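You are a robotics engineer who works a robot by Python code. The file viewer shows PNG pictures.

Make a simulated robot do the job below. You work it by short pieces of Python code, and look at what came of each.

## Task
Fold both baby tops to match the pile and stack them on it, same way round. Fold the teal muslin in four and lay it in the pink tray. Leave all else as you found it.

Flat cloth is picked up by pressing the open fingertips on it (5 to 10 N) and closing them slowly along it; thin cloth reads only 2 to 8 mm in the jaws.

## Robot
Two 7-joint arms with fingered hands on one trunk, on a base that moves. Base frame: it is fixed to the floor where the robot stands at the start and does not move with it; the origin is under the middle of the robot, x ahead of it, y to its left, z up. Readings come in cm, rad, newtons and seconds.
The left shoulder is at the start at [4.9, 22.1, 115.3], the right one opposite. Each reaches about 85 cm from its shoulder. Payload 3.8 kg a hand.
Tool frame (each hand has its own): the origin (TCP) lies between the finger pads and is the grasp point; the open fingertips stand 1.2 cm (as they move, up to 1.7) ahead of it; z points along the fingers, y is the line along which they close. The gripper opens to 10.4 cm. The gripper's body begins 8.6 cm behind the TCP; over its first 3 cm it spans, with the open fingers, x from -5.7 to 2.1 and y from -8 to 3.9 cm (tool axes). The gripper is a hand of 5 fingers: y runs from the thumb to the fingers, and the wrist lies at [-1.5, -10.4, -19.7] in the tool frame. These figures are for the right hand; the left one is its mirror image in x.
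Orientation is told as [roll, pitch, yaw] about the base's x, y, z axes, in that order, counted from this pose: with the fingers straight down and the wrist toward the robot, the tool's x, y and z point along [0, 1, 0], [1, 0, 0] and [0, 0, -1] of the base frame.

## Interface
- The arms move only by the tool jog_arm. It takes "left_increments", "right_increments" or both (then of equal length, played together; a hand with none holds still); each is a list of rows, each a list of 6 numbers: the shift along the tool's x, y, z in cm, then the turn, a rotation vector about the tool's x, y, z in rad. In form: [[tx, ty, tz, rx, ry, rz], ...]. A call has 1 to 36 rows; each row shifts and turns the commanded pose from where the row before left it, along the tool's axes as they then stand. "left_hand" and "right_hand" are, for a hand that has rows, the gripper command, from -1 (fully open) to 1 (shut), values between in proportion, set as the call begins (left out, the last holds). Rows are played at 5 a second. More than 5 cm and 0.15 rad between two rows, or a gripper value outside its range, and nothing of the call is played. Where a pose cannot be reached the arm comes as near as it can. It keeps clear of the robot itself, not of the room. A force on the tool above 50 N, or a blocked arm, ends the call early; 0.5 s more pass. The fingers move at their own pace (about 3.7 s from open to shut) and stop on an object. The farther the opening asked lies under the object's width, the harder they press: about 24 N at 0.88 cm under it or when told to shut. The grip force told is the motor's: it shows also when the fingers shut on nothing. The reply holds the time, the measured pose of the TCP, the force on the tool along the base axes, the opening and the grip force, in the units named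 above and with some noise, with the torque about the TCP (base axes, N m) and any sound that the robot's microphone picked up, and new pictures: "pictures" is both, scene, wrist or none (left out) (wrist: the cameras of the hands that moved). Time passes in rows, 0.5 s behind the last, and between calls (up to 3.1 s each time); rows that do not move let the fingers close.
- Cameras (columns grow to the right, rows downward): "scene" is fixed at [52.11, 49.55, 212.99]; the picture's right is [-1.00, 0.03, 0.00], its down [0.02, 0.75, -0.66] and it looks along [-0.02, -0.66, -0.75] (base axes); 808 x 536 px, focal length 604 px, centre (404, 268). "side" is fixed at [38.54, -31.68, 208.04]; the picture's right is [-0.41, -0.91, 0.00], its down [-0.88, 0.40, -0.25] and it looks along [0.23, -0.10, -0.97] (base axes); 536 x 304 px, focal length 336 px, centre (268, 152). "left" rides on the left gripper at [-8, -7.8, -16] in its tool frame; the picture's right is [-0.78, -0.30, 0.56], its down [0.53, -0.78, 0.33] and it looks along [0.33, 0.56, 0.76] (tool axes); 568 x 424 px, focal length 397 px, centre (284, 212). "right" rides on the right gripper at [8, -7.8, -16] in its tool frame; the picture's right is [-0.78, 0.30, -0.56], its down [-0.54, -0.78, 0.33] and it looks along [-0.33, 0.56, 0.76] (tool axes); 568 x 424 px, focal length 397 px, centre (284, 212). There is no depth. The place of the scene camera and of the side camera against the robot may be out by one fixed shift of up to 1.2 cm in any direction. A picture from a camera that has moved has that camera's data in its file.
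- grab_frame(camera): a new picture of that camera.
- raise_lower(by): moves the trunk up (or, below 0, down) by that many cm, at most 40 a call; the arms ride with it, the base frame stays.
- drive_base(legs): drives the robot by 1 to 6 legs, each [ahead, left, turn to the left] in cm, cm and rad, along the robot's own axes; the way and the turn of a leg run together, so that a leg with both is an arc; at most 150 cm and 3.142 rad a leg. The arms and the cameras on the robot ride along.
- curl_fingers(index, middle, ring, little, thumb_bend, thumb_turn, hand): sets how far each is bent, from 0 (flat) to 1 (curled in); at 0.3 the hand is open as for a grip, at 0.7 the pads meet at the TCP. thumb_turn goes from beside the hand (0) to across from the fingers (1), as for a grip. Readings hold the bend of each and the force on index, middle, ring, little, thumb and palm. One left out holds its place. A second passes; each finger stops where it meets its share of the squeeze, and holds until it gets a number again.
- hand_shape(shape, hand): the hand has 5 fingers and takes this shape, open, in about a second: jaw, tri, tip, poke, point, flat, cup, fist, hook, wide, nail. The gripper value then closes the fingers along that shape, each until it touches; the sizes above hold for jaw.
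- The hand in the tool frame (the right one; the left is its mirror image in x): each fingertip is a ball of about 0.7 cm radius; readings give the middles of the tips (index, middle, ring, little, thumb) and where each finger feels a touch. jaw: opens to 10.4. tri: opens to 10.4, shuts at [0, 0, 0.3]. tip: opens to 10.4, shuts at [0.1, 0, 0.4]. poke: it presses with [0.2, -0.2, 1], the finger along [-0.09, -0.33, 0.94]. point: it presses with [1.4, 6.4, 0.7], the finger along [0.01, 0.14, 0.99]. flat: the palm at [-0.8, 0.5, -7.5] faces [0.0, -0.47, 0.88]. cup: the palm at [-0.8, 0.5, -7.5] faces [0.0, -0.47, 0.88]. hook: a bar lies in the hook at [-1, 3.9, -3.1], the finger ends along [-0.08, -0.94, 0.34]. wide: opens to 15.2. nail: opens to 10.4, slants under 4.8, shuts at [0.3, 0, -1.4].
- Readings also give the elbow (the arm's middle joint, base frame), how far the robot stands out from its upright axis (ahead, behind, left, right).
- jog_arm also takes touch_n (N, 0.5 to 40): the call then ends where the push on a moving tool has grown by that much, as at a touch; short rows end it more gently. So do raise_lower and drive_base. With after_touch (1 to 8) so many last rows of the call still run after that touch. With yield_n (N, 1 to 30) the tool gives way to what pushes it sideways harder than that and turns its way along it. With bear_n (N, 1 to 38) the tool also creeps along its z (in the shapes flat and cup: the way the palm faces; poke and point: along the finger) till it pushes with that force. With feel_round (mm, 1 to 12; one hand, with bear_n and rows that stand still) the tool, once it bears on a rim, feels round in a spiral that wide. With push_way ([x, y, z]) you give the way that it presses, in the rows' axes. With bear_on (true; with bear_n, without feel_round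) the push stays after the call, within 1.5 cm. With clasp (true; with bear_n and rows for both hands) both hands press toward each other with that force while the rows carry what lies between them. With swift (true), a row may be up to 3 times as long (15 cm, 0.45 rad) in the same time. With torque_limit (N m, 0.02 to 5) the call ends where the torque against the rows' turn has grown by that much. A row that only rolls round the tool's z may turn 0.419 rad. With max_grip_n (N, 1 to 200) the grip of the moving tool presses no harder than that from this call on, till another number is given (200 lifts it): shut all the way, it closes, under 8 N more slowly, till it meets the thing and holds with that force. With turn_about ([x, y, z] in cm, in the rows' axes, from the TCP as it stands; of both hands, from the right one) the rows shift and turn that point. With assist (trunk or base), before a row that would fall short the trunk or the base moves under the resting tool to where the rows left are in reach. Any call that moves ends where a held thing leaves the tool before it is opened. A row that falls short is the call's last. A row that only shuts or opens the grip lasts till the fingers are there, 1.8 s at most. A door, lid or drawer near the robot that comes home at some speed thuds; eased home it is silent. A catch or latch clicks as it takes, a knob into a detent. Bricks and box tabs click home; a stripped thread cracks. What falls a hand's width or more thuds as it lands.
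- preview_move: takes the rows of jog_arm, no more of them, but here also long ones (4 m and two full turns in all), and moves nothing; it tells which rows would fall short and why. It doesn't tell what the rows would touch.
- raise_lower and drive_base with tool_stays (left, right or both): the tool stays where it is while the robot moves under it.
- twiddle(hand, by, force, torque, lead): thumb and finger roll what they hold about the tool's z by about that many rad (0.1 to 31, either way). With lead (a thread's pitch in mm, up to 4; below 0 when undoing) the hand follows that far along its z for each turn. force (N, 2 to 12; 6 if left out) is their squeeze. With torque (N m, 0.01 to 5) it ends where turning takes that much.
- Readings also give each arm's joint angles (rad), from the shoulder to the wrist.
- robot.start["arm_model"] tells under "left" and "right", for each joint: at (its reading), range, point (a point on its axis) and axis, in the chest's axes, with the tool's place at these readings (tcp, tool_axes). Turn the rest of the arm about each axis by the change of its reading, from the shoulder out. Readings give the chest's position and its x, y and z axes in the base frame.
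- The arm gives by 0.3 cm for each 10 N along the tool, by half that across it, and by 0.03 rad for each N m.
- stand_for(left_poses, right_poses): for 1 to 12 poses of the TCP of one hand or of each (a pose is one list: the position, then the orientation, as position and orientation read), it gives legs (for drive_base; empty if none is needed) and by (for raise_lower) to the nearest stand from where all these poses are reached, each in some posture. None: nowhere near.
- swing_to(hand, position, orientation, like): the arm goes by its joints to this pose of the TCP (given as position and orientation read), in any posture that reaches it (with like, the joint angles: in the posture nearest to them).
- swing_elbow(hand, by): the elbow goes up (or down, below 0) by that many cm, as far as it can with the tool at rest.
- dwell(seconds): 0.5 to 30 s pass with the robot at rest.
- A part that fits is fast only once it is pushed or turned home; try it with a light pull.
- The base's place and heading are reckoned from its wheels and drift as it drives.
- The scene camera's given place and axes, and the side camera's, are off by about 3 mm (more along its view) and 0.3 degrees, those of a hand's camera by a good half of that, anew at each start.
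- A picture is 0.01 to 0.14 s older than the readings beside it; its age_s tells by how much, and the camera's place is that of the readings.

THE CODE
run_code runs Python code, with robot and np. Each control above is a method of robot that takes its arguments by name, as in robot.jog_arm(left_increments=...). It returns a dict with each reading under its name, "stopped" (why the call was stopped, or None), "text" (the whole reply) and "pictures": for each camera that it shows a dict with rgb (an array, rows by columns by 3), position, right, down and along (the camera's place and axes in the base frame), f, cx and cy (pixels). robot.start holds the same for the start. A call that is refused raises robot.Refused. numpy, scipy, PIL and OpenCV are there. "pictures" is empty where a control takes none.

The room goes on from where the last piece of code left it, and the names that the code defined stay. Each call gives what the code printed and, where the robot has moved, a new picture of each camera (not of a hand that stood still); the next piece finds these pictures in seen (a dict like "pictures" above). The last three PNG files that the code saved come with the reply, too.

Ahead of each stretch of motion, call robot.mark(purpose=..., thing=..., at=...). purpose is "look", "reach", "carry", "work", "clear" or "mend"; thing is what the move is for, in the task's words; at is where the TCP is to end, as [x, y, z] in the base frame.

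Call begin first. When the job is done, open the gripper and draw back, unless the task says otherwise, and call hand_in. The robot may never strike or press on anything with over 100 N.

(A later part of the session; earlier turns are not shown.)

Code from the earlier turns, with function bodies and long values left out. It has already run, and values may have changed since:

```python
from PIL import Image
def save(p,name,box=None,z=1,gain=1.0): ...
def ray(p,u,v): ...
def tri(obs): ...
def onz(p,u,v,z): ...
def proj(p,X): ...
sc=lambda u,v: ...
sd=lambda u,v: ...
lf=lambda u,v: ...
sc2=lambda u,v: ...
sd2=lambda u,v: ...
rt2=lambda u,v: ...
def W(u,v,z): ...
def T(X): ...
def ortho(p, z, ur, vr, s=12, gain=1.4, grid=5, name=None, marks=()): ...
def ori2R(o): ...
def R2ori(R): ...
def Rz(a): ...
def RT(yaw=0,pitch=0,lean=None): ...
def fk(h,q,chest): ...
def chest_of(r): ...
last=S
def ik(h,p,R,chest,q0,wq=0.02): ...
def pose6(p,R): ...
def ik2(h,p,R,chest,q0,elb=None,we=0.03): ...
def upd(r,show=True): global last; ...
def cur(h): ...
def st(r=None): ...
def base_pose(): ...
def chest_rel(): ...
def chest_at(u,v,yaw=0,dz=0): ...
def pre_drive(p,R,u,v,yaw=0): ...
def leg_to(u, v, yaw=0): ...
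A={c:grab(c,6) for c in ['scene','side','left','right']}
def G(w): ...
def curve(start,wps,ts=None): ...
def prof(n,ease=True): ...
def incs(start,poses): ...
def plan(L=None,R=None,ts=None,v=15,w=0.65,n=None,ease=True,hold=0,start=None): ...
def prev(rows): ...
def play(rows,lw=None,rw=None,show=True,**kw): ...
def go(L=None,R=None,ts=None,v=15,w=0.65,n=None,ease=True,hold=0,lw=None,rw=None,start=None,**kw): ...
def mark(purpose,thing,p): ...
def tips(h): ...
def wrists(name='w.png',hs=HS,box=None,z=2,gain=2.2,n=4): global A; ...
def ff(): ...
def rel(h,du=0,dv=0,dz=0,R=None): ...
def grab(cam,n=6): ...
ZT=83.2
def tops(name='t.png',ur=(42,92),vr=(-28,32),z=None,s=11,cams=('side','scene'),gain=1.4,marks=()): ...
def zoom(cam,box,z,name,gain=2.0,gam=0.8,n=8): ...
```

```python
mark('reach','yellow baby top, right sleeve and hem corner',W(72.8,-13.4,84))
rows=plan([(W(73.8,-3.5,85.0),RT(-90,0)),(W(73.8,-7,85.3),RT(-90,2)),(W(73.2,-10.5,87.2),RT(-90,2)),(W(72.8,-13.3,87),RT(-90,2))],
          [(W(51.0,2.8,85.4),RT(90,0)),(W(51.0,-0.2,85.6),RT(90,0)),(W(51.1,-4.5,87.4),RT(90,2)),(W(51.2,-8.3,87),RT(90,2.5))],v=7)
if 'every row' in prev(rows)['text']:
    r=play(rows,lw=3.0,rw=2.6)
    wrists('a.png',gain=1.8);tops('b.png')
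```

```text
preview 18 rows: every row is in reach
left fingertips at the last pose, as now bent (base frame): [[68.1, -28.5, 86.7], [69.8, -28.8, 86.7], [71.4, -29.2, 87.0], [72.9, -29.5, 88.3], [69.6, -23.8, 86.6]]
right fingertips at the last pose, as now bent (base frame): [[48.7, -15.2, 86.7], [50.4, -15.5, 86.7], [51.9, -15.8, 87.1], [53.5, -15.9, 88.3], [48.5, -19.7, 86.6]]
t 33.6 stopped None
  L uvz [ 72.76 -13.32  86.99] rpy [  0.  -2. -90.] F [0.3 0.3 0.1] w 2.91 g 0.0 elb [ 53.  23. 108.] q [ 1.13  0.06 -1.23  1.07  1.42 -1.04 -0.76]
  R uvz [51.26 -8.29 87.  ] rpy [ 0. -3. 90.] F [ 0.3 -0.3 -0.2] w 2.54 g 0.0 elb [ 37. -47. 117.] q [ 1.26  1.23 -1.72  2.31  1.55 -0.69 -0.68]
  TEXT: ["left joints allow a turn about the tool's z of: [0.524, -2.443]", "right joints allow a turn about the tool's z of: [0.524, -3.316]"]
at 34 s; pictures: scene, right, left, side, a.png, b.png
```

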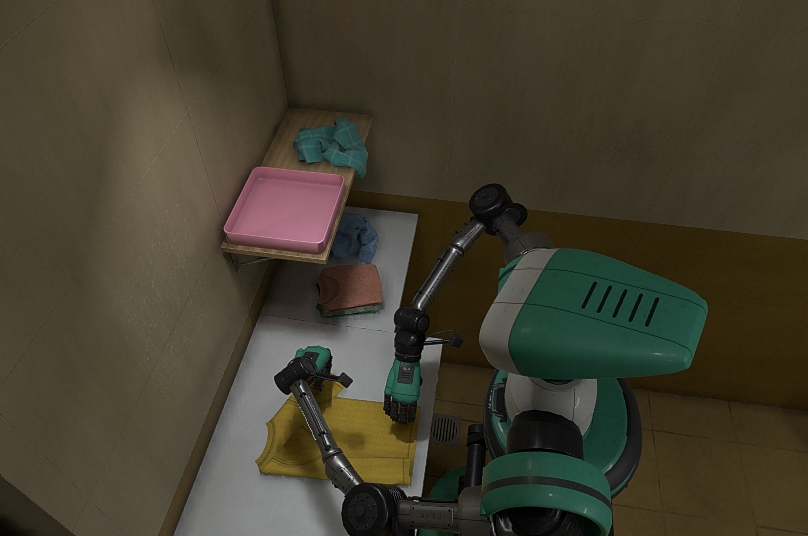

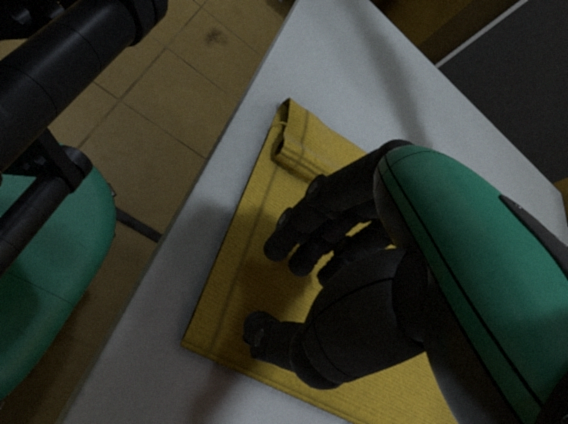

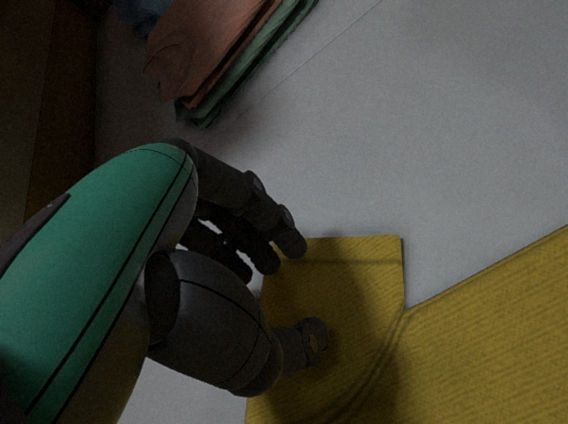

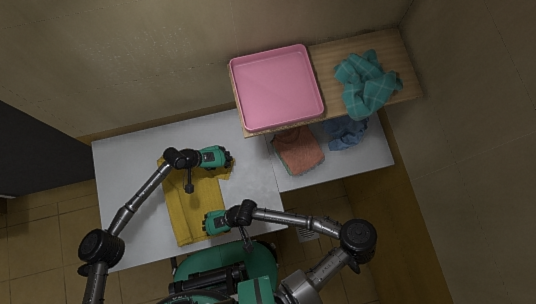

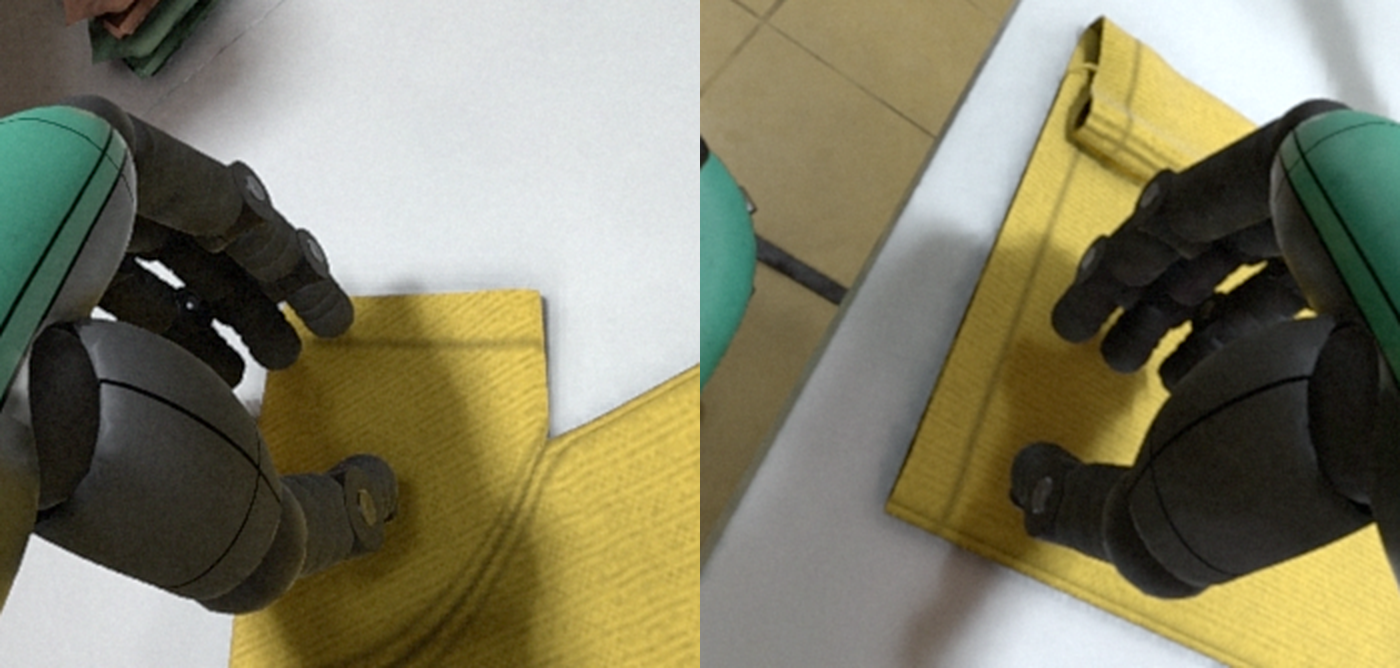

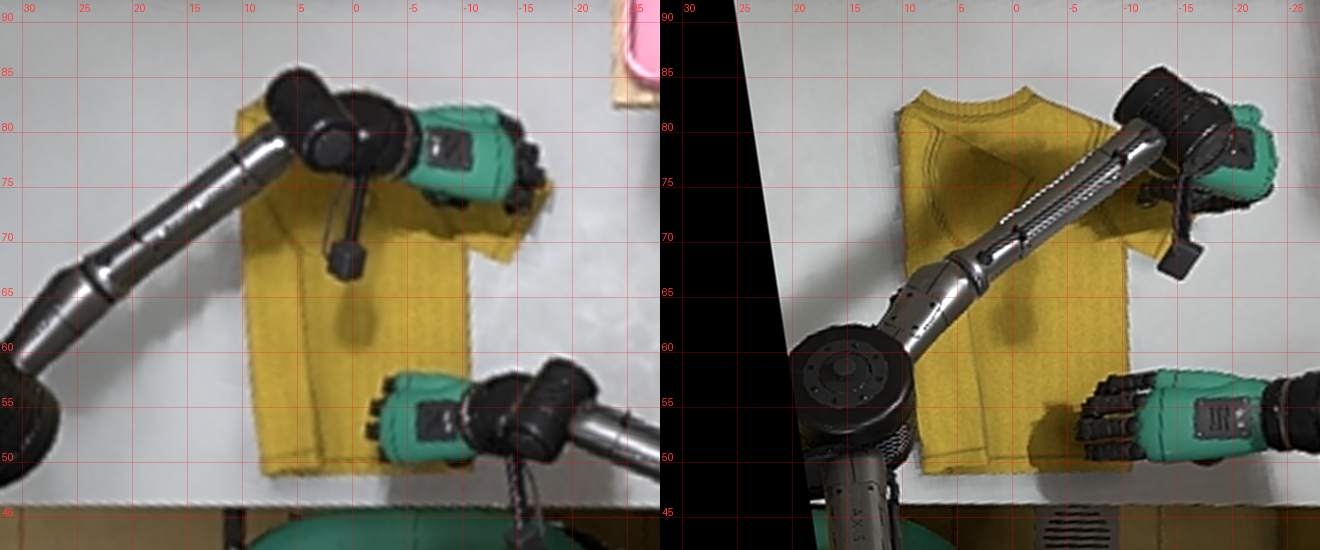

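```python
zoom('left',(90,0,340,150),5,'a.png',3.2,0.7,n=16)
A['right']=grab('right')
i1=ortho(A['left'],ZT,(62,82),(-22,-2),28,2.2,grid=2,marks=tips('left'));i2=ortho(A['right'],ZT,(44,64),(-13,12),28,2.2,grid=2,marks=tips('right'))
def hcat(ims,name):
    o=Image.new('RGB',(sum(i.width for i in ims),max(i.height for i in ims)));x=0
    for i in ims: o.paste(i,(x,0));x+=i.width
    o.save(name)
hcat([i1,i2],'b.png')
```

```text
at 34 s; pictures: a.png, b.png
```

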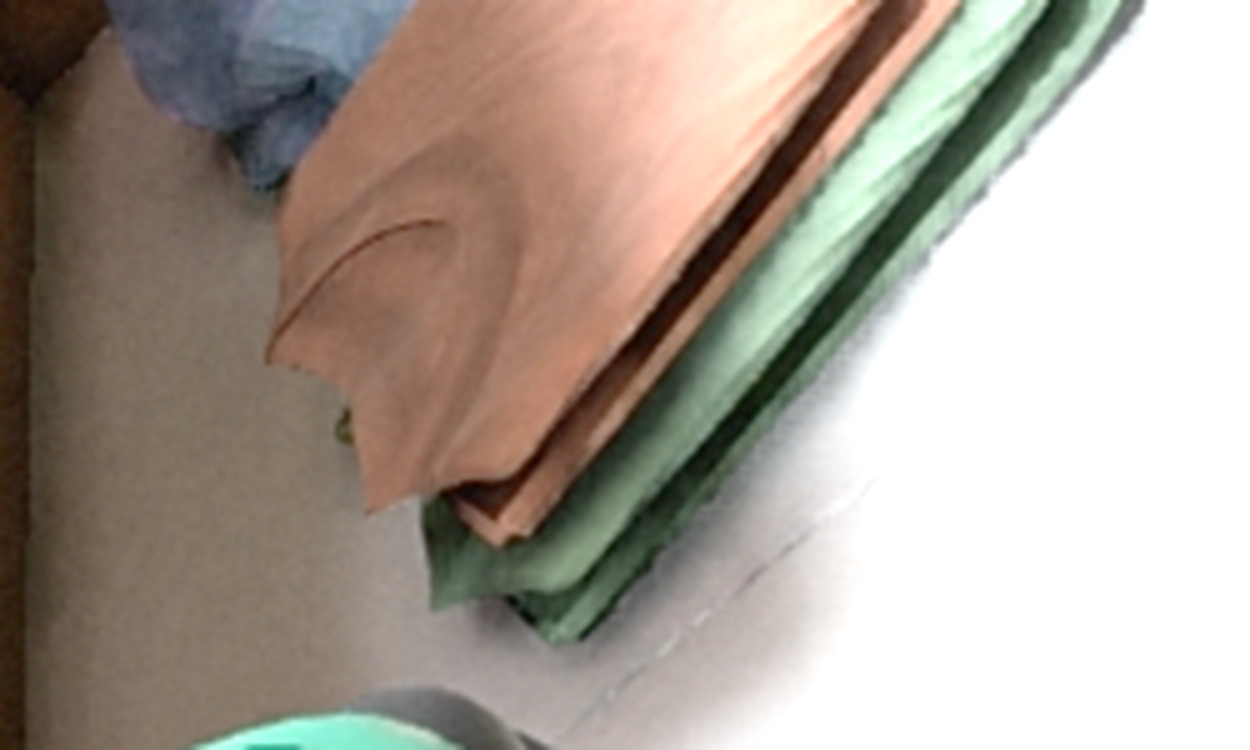

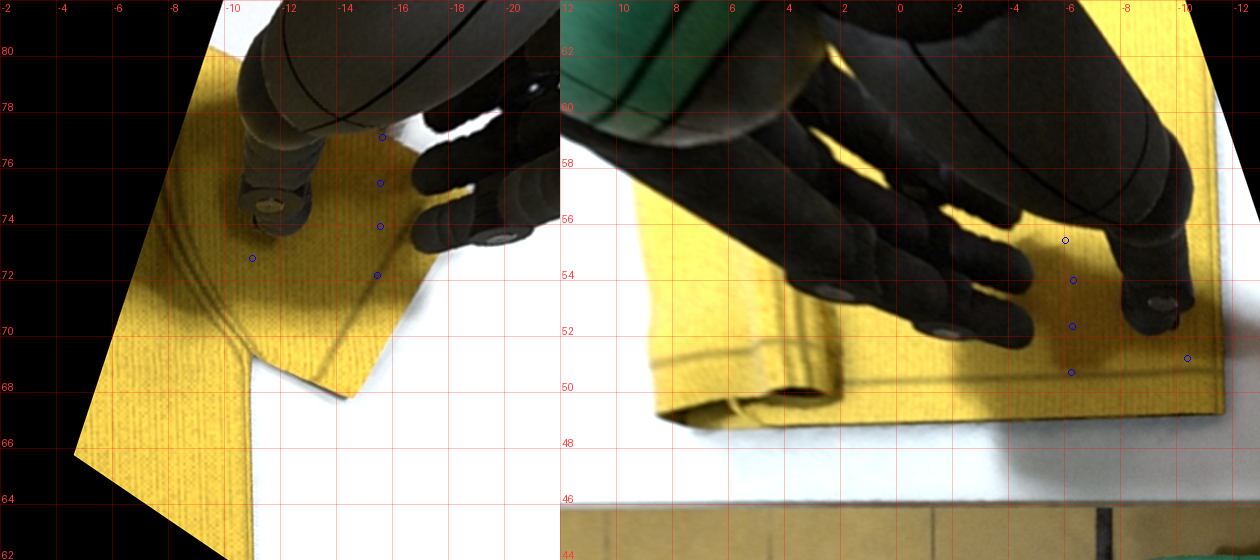

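```python
r=go([(W(73.0,-13.8,84.4),RT(-90,2))],[(W(51.2,-9.0,84.8),RT(90,2.5))],n=5,hold=4,bear_n=7)
mark('work','yellow baby top, fold the right side in',W(73.2,5,85.5))
r=go([rel('left',0,1.3,0)],[rel('right',0,1.1,0)],n=3,ease=False,hold=3,bear_n=7,lw=0,rw=0)
wrists('a.png',gain=1.8)
rows=plan([(W(73,-11.3,87.5),RT(-90,4)),(W(73,-8,90),RT(-90,10)),(W(73,-4,91),RT(-90,18)),(W(73,1,89),RT(-90,28)),(W(73.2,4.8,85.7),RT(-90,36))],
          [(W(51.2,-7.7,85.8),RT(90,0)),(W(51.2,-7,86.8),RT(90,-8)),(W(51.2,-5.7,87.2),RT(90,-16)),(W(51.2,-4.3,86.8),RT(90,-26)),(W(51.1,-2.9,85.7),RT(90,-34))],v=8)
if 'every row' in prev(rows)['text']:
    r=play(rows)
    wrists('b.png',gain=1.8);tops('c.png')
```

```text
t 35.9 stopped None
  L uvz [ 73.   -13.8   83.89] rpy [  0.  -2. -90.] F [0.9 1.6 6.9] w 2.98 g 0.2 elb [ 52.  21. 107.] q [ 1.09 -0.   -1.22  0.95  1.42 -1.   -0.84]
  R uvz [51.15 -9.01 84.1 ] rpy [-0. -2. 90.] F [ 0.1 -0.9  7.6] w 2.54 g 0.0 elb [ 37. -47. 116.] q [ 1.2   1.22 -1.74  2.25  1.52 -0.65 -0.73]
  TEXT: ["left joints allow a turn about the tool's z of: [0.349, -2.094]", "right joints allow a turn about the tool's z of: [1.047, -3.84]"]
t 37.7 stopped None
  L uvz [ 72.95 -12.63  83.94] rpy [  0.  -2. -90.] F [-0.6  0.3  9.3] w 0.0 g 16.7 elb [ 52.  22. 107.] q [ 1.08  0.04 -1.22  1.    1.42 -1.01 -0.84]
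  R uvz [51.13 -7.86 84.1 ] rpy [-0. -2. 90.] F [ 0.6 -0.9  4.5] w 0.0 g 24.5 elb [ 38. -46. 115.] q [ 1.2   1.18 -1.74  2.25  1.48 -0.64 -0.68]
  TEXT: ["left joints allow a turn about the tool's z of: [0.349, -2.269]", "right joints allow a turn about the tool's z of: [1.047, -4.014]"]
preview 22 rows: every row is in reach
left fingertips at the last pose, as now bent (base frame): [[72.3, -8.8, 85.1], [74.0, -9.1, 85.1], [75.7, -8.9, 85.3], [77.3, -8.7, 86.3], [73.1, -8.1, 84.7]]
right fingertips at the last pose, as now bent (base frame): [[49.1, -12.2, 85.2], [50.9, -12.3, 85.0], [52.5, -12.6, 85.5], [54.2, -12.1, 86.4], [50.1, -11.9, 85.3]]
t 43.3 stopped None
  L uvz [73.34  4.92 85.27] rpy [ -0. -36. -90.] F [-0.1 -0.7  0.1] w 0.0 g 23.9 elb [ 44.  35. 101.] q [ 0.69  0.47 -0.73  1.18  2.02 -1.17 -1.55]
  R uvz [51.18 -2.98 85.45] rpy [ 0. 34. 90.] F [ 0.1 -0.4  0.4] w 0.0 g 24.2 elb [ 52. -33. 114.] q [ 1.38  0.54 -1.77  2.11  1.2  -1.36  0.06]
  TEXT: ["left joints allow a turn about the tool's z of: [1.571, -0.873]", "right joints allow a turn about the tool's z of: [2.618, -3.142]"]
at 45 s; pictures: scene, right, left, side, a.png, b.png, c.png
```

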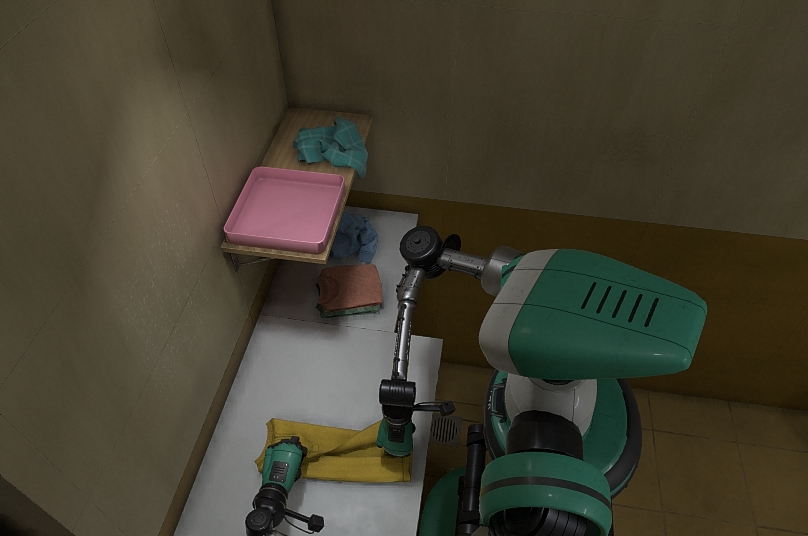

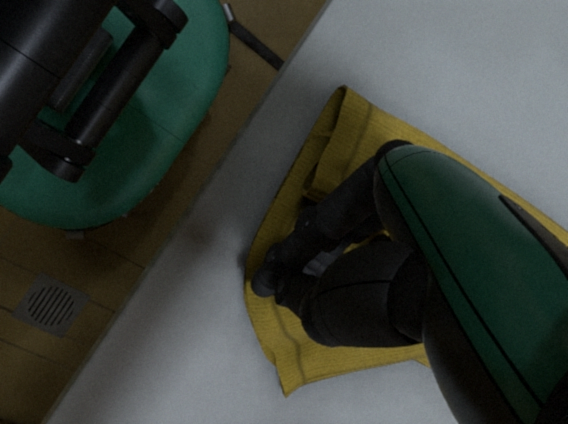

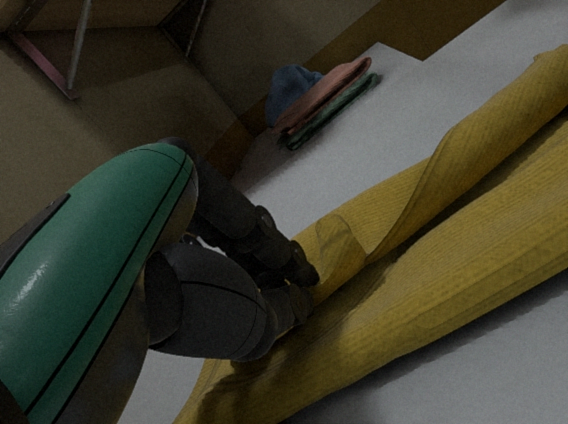

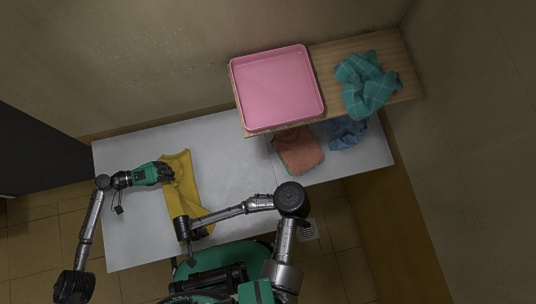

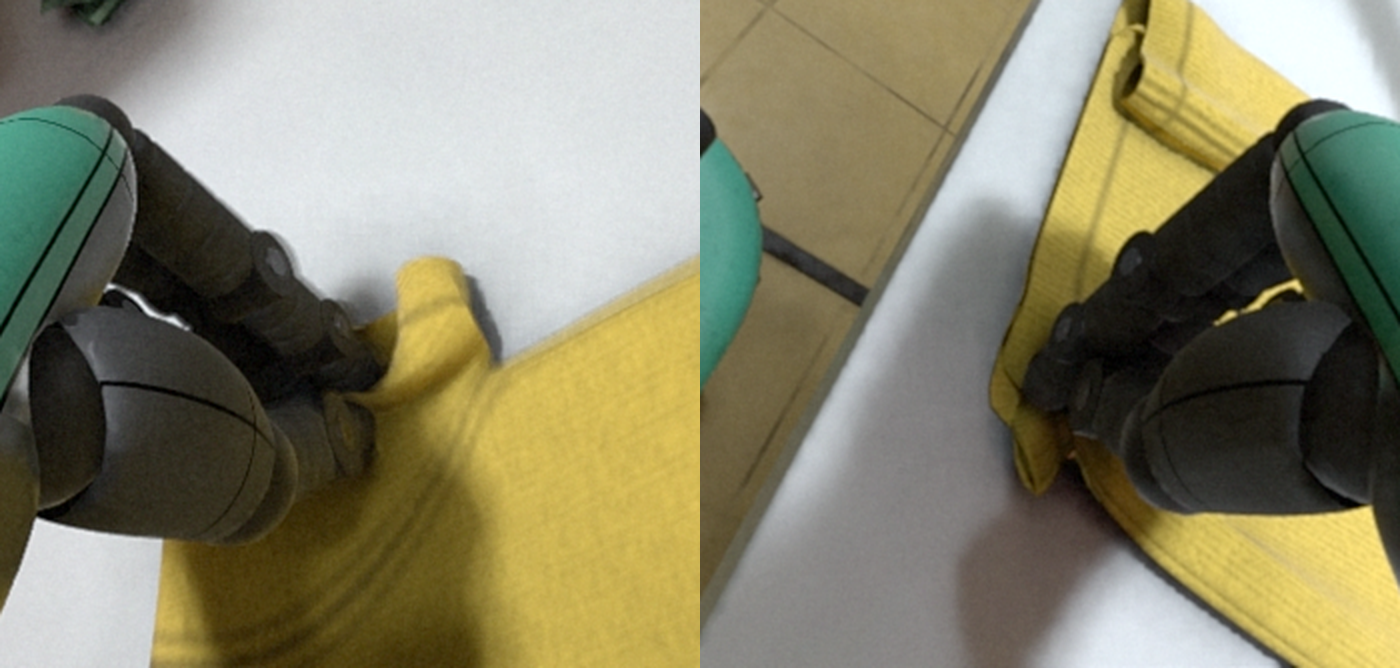

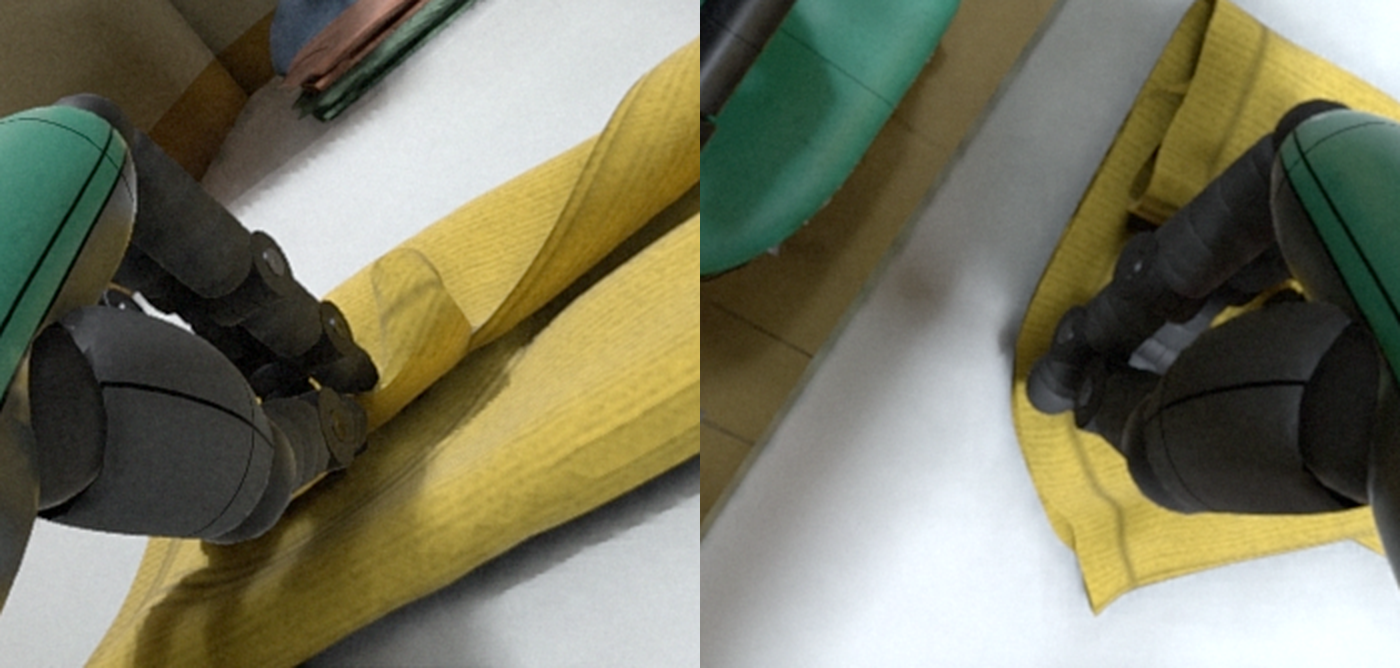

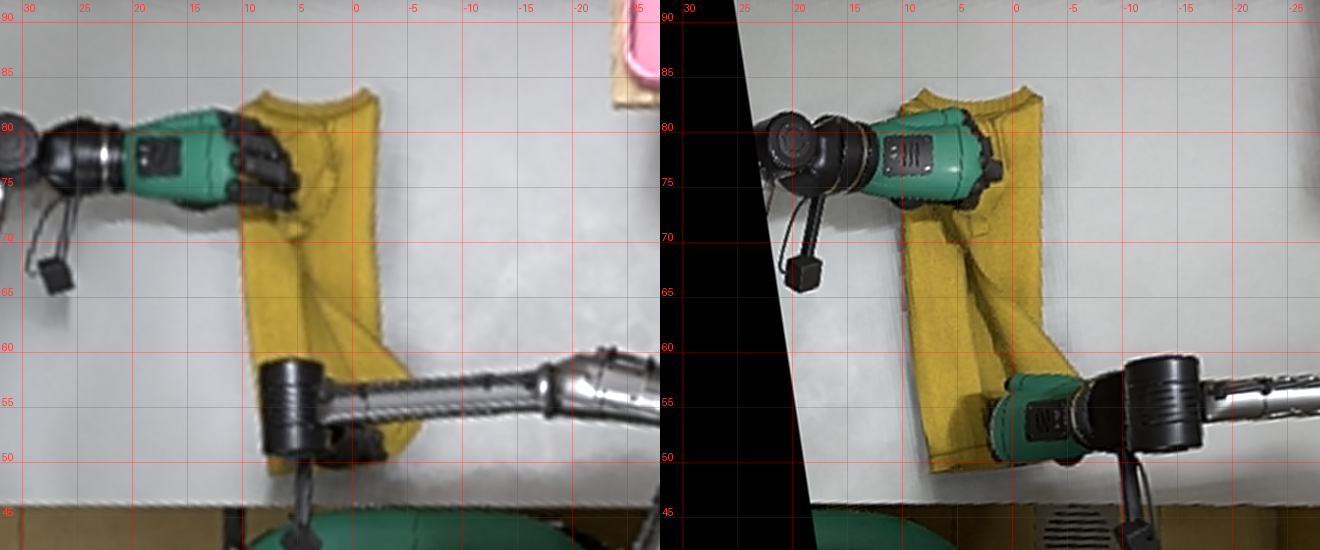

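```python
zoom('right',(200,60,500,424),3,'a.png',2.4)
zoom('scene',(240,390,440,510),6,'b.png',1.7)
zoom('left',(280,20,568,300),4,'c.png',2.4)
print(last['right_fingertips'],last['left_fingertips'])
```

```text
[[0.46, -0.23, 0.3], [-1.15, 0.6, 0.49], [-2.73, -0.01, 0.03], [-4.31, 0.23, -1.2], [-0.34, 0.37, -0.12]] [[-0.6, 0.3, 0.38], [1.04, 0.27, 0.49], [2.77, 0.05, 0.1], [4.33, 0.26, -1.21], [0.17, -0.62, 0.26]]
at 50 s; pictures: a.png, b.png, c.png
```

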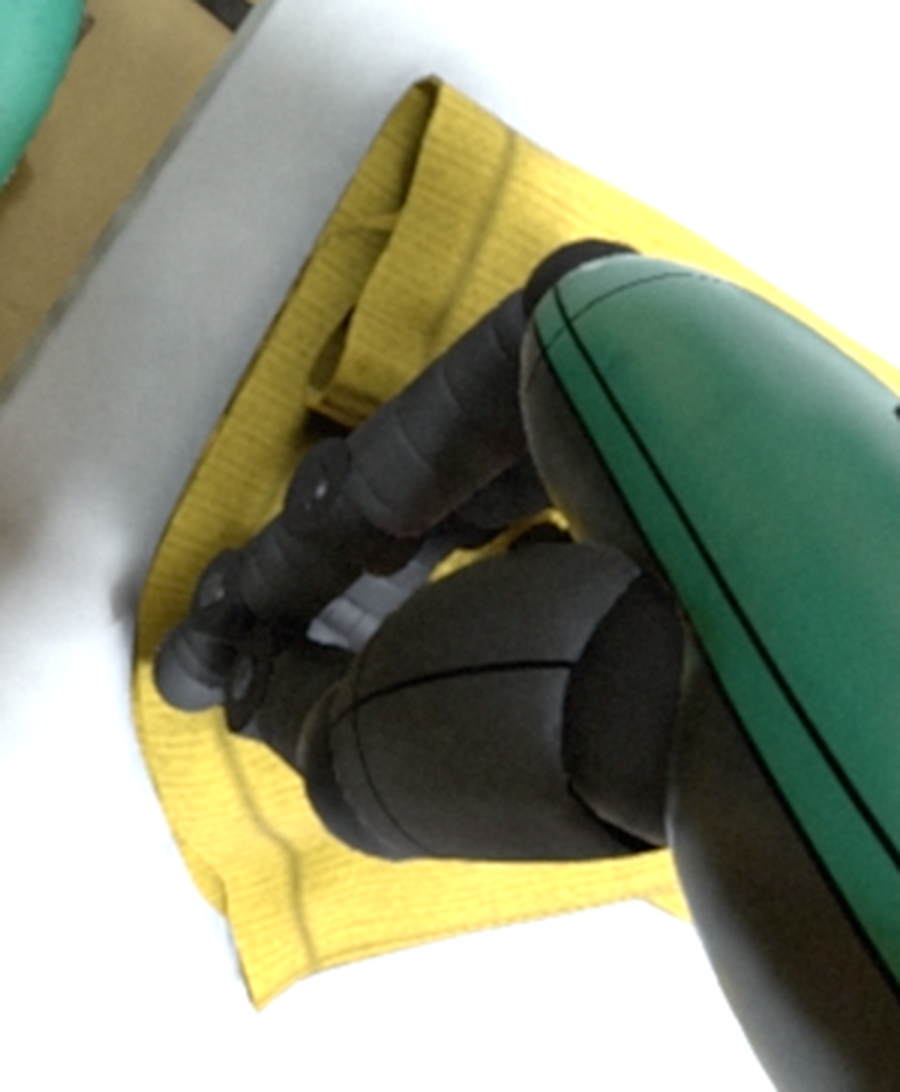

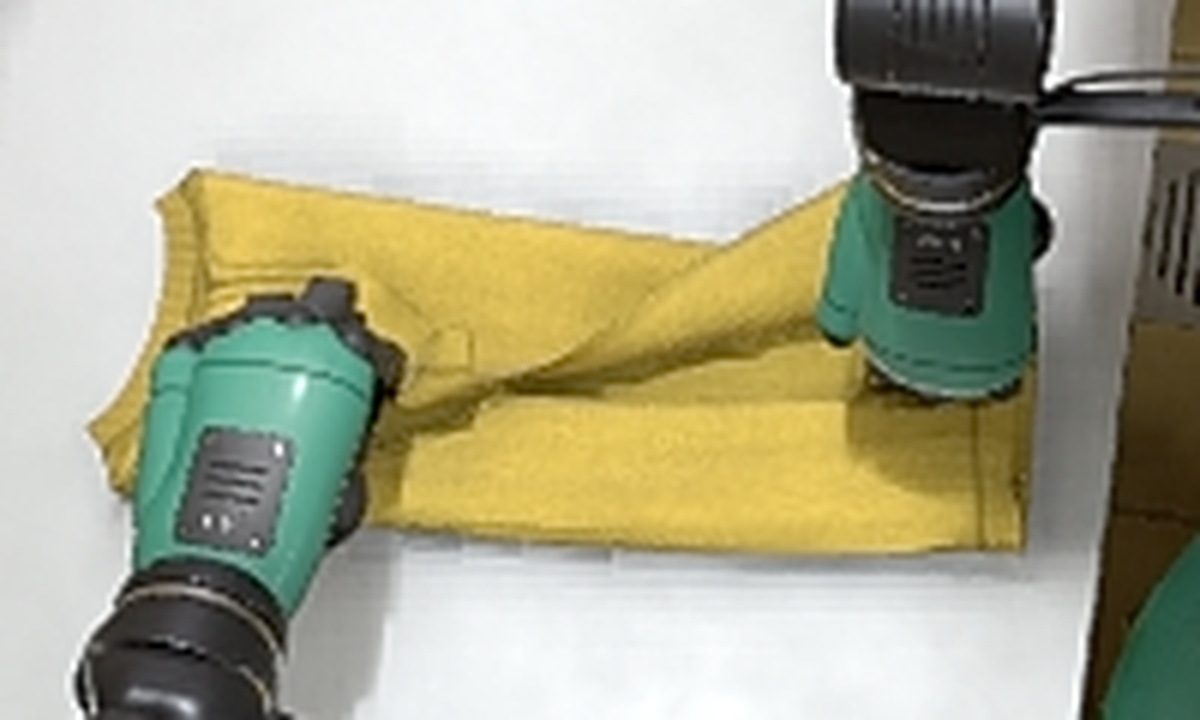

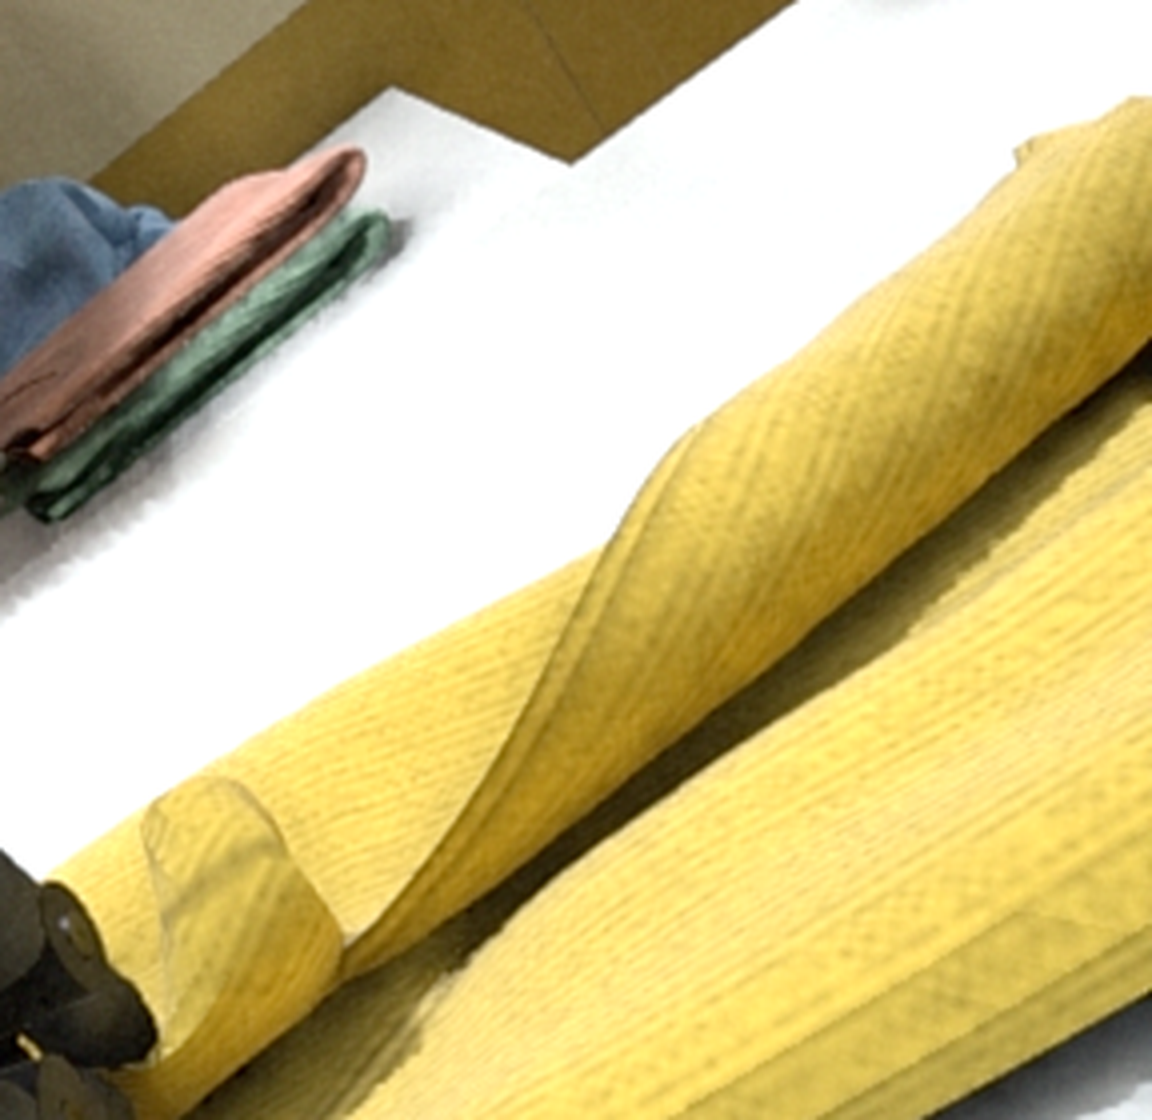

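```python
mark('mend','yellow baby top, right hem corner',W(52,-8.5,84.2))
rows=plan([(W(73.2,1.5,88.6),RT(-90,26)),(W(73,-6.5,90.0),RT(-90,10))],
          [(W(51.2,-4.2,88),RT(90,-18)),(W(51.5,-8.5,89),RT(90,2))],v=7)
r=play(rows,lw=0,rw=4.0)
wrists('b.png',gain=1.8);tops('c.png')
```

```text
t 53.9 stopped None
  L uvz [72.91 -6.57 90.  ] rpy [  0. -10. -90.] F [-0.1 -0.1 -0.2] w 0.0 g 23.8 elb [ 51.  30. 106.] q [ 1.02  0.31 -1.07  1.33  1.52 -1.06 -0.86]
  R uvz [51.51 -8.49 89.04] rpy [-0. -2. 90.] F [ 0.3  0.  -0.2] w 4.0 g 0.1 elb [ 37. -47. 117.] q [ 1.24  1.25 -1.63  2.34  1.57 -0.76 -0.66]
  TEXT: ["left joints allow a turn about the tool's z of: [1.047, -3.491]", "right joints allow a turn about the tool's z of: [0.524, -3.316]"]
at 54 s; pictures: scene, right, left, side, b.png, c.png
```

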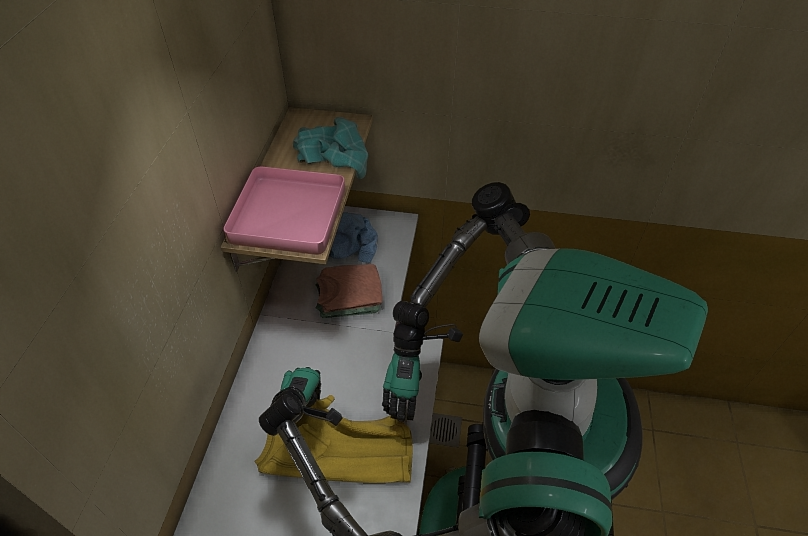

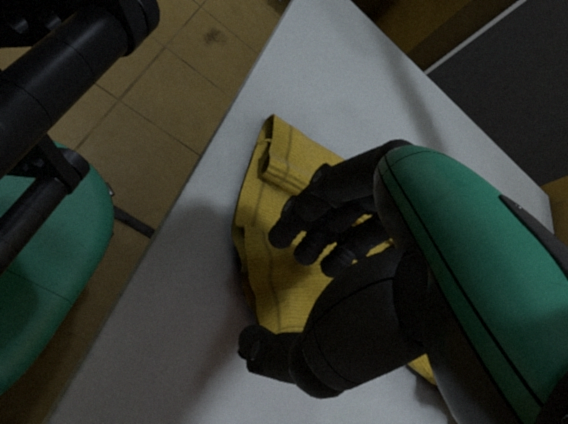

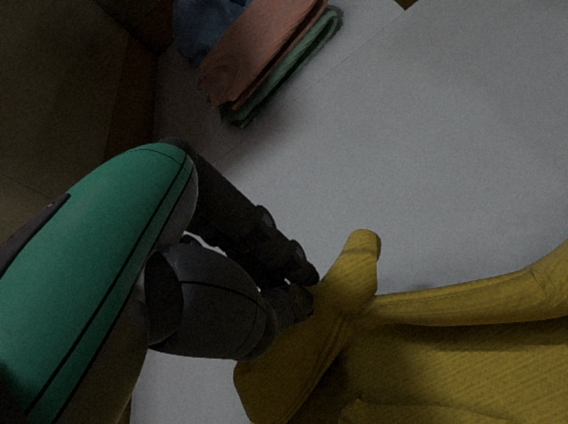

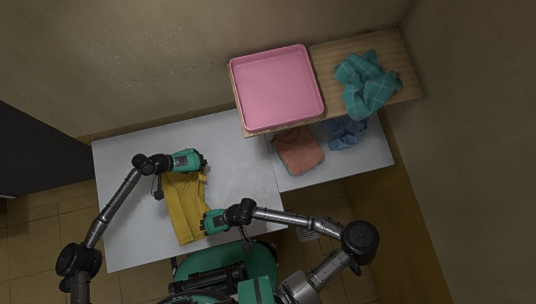

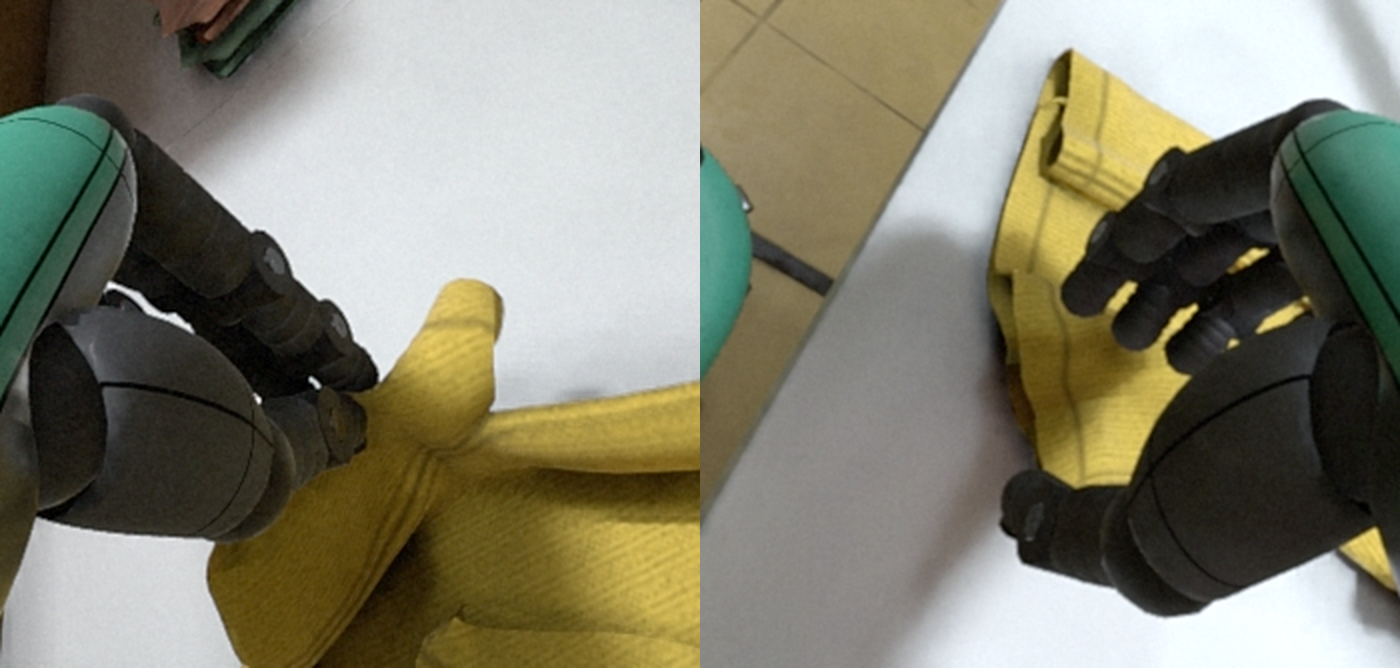

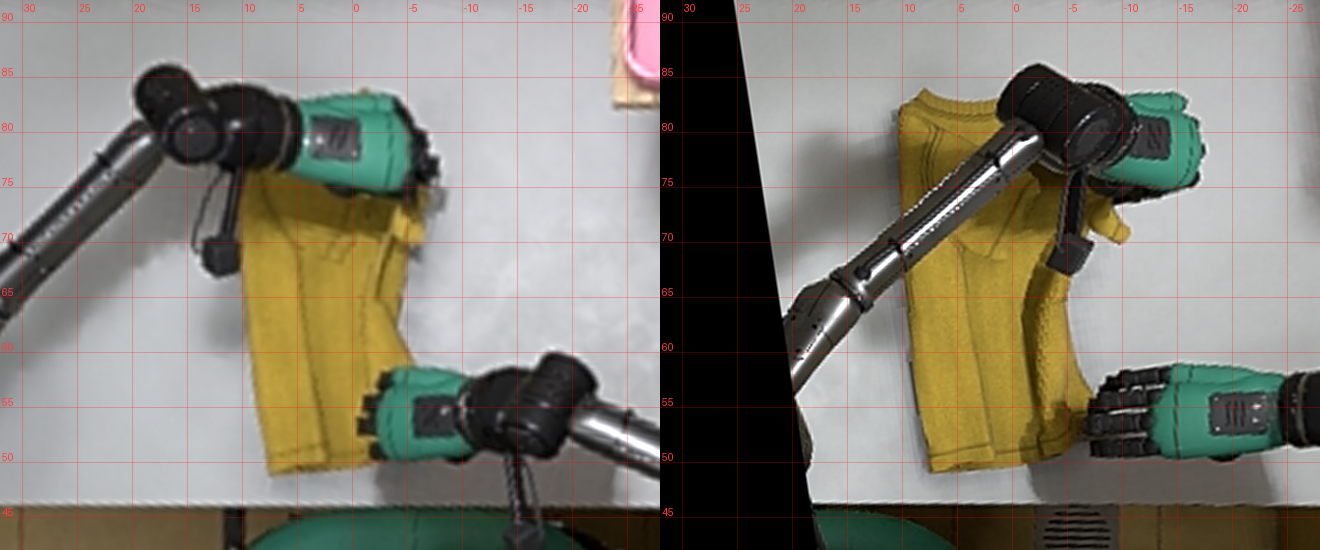

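```python
zoom('right',(200,90,460,424),3.4,'a.png',2.4)
zoom('scene',(300,380,440,500),8,'b.png',1.7)
i2=ortho(A['right'],84,(44,66),(-13,12),28,2.2,grid=2,marks=tips('right'));i1=ortho(A['scene'],84,(44,66),(-13,12),28,1.6,grid=2)
hcat([i1,i2],'c.png')
```

```text
at 54 s; pictures: a.png, b.png, c.png
```

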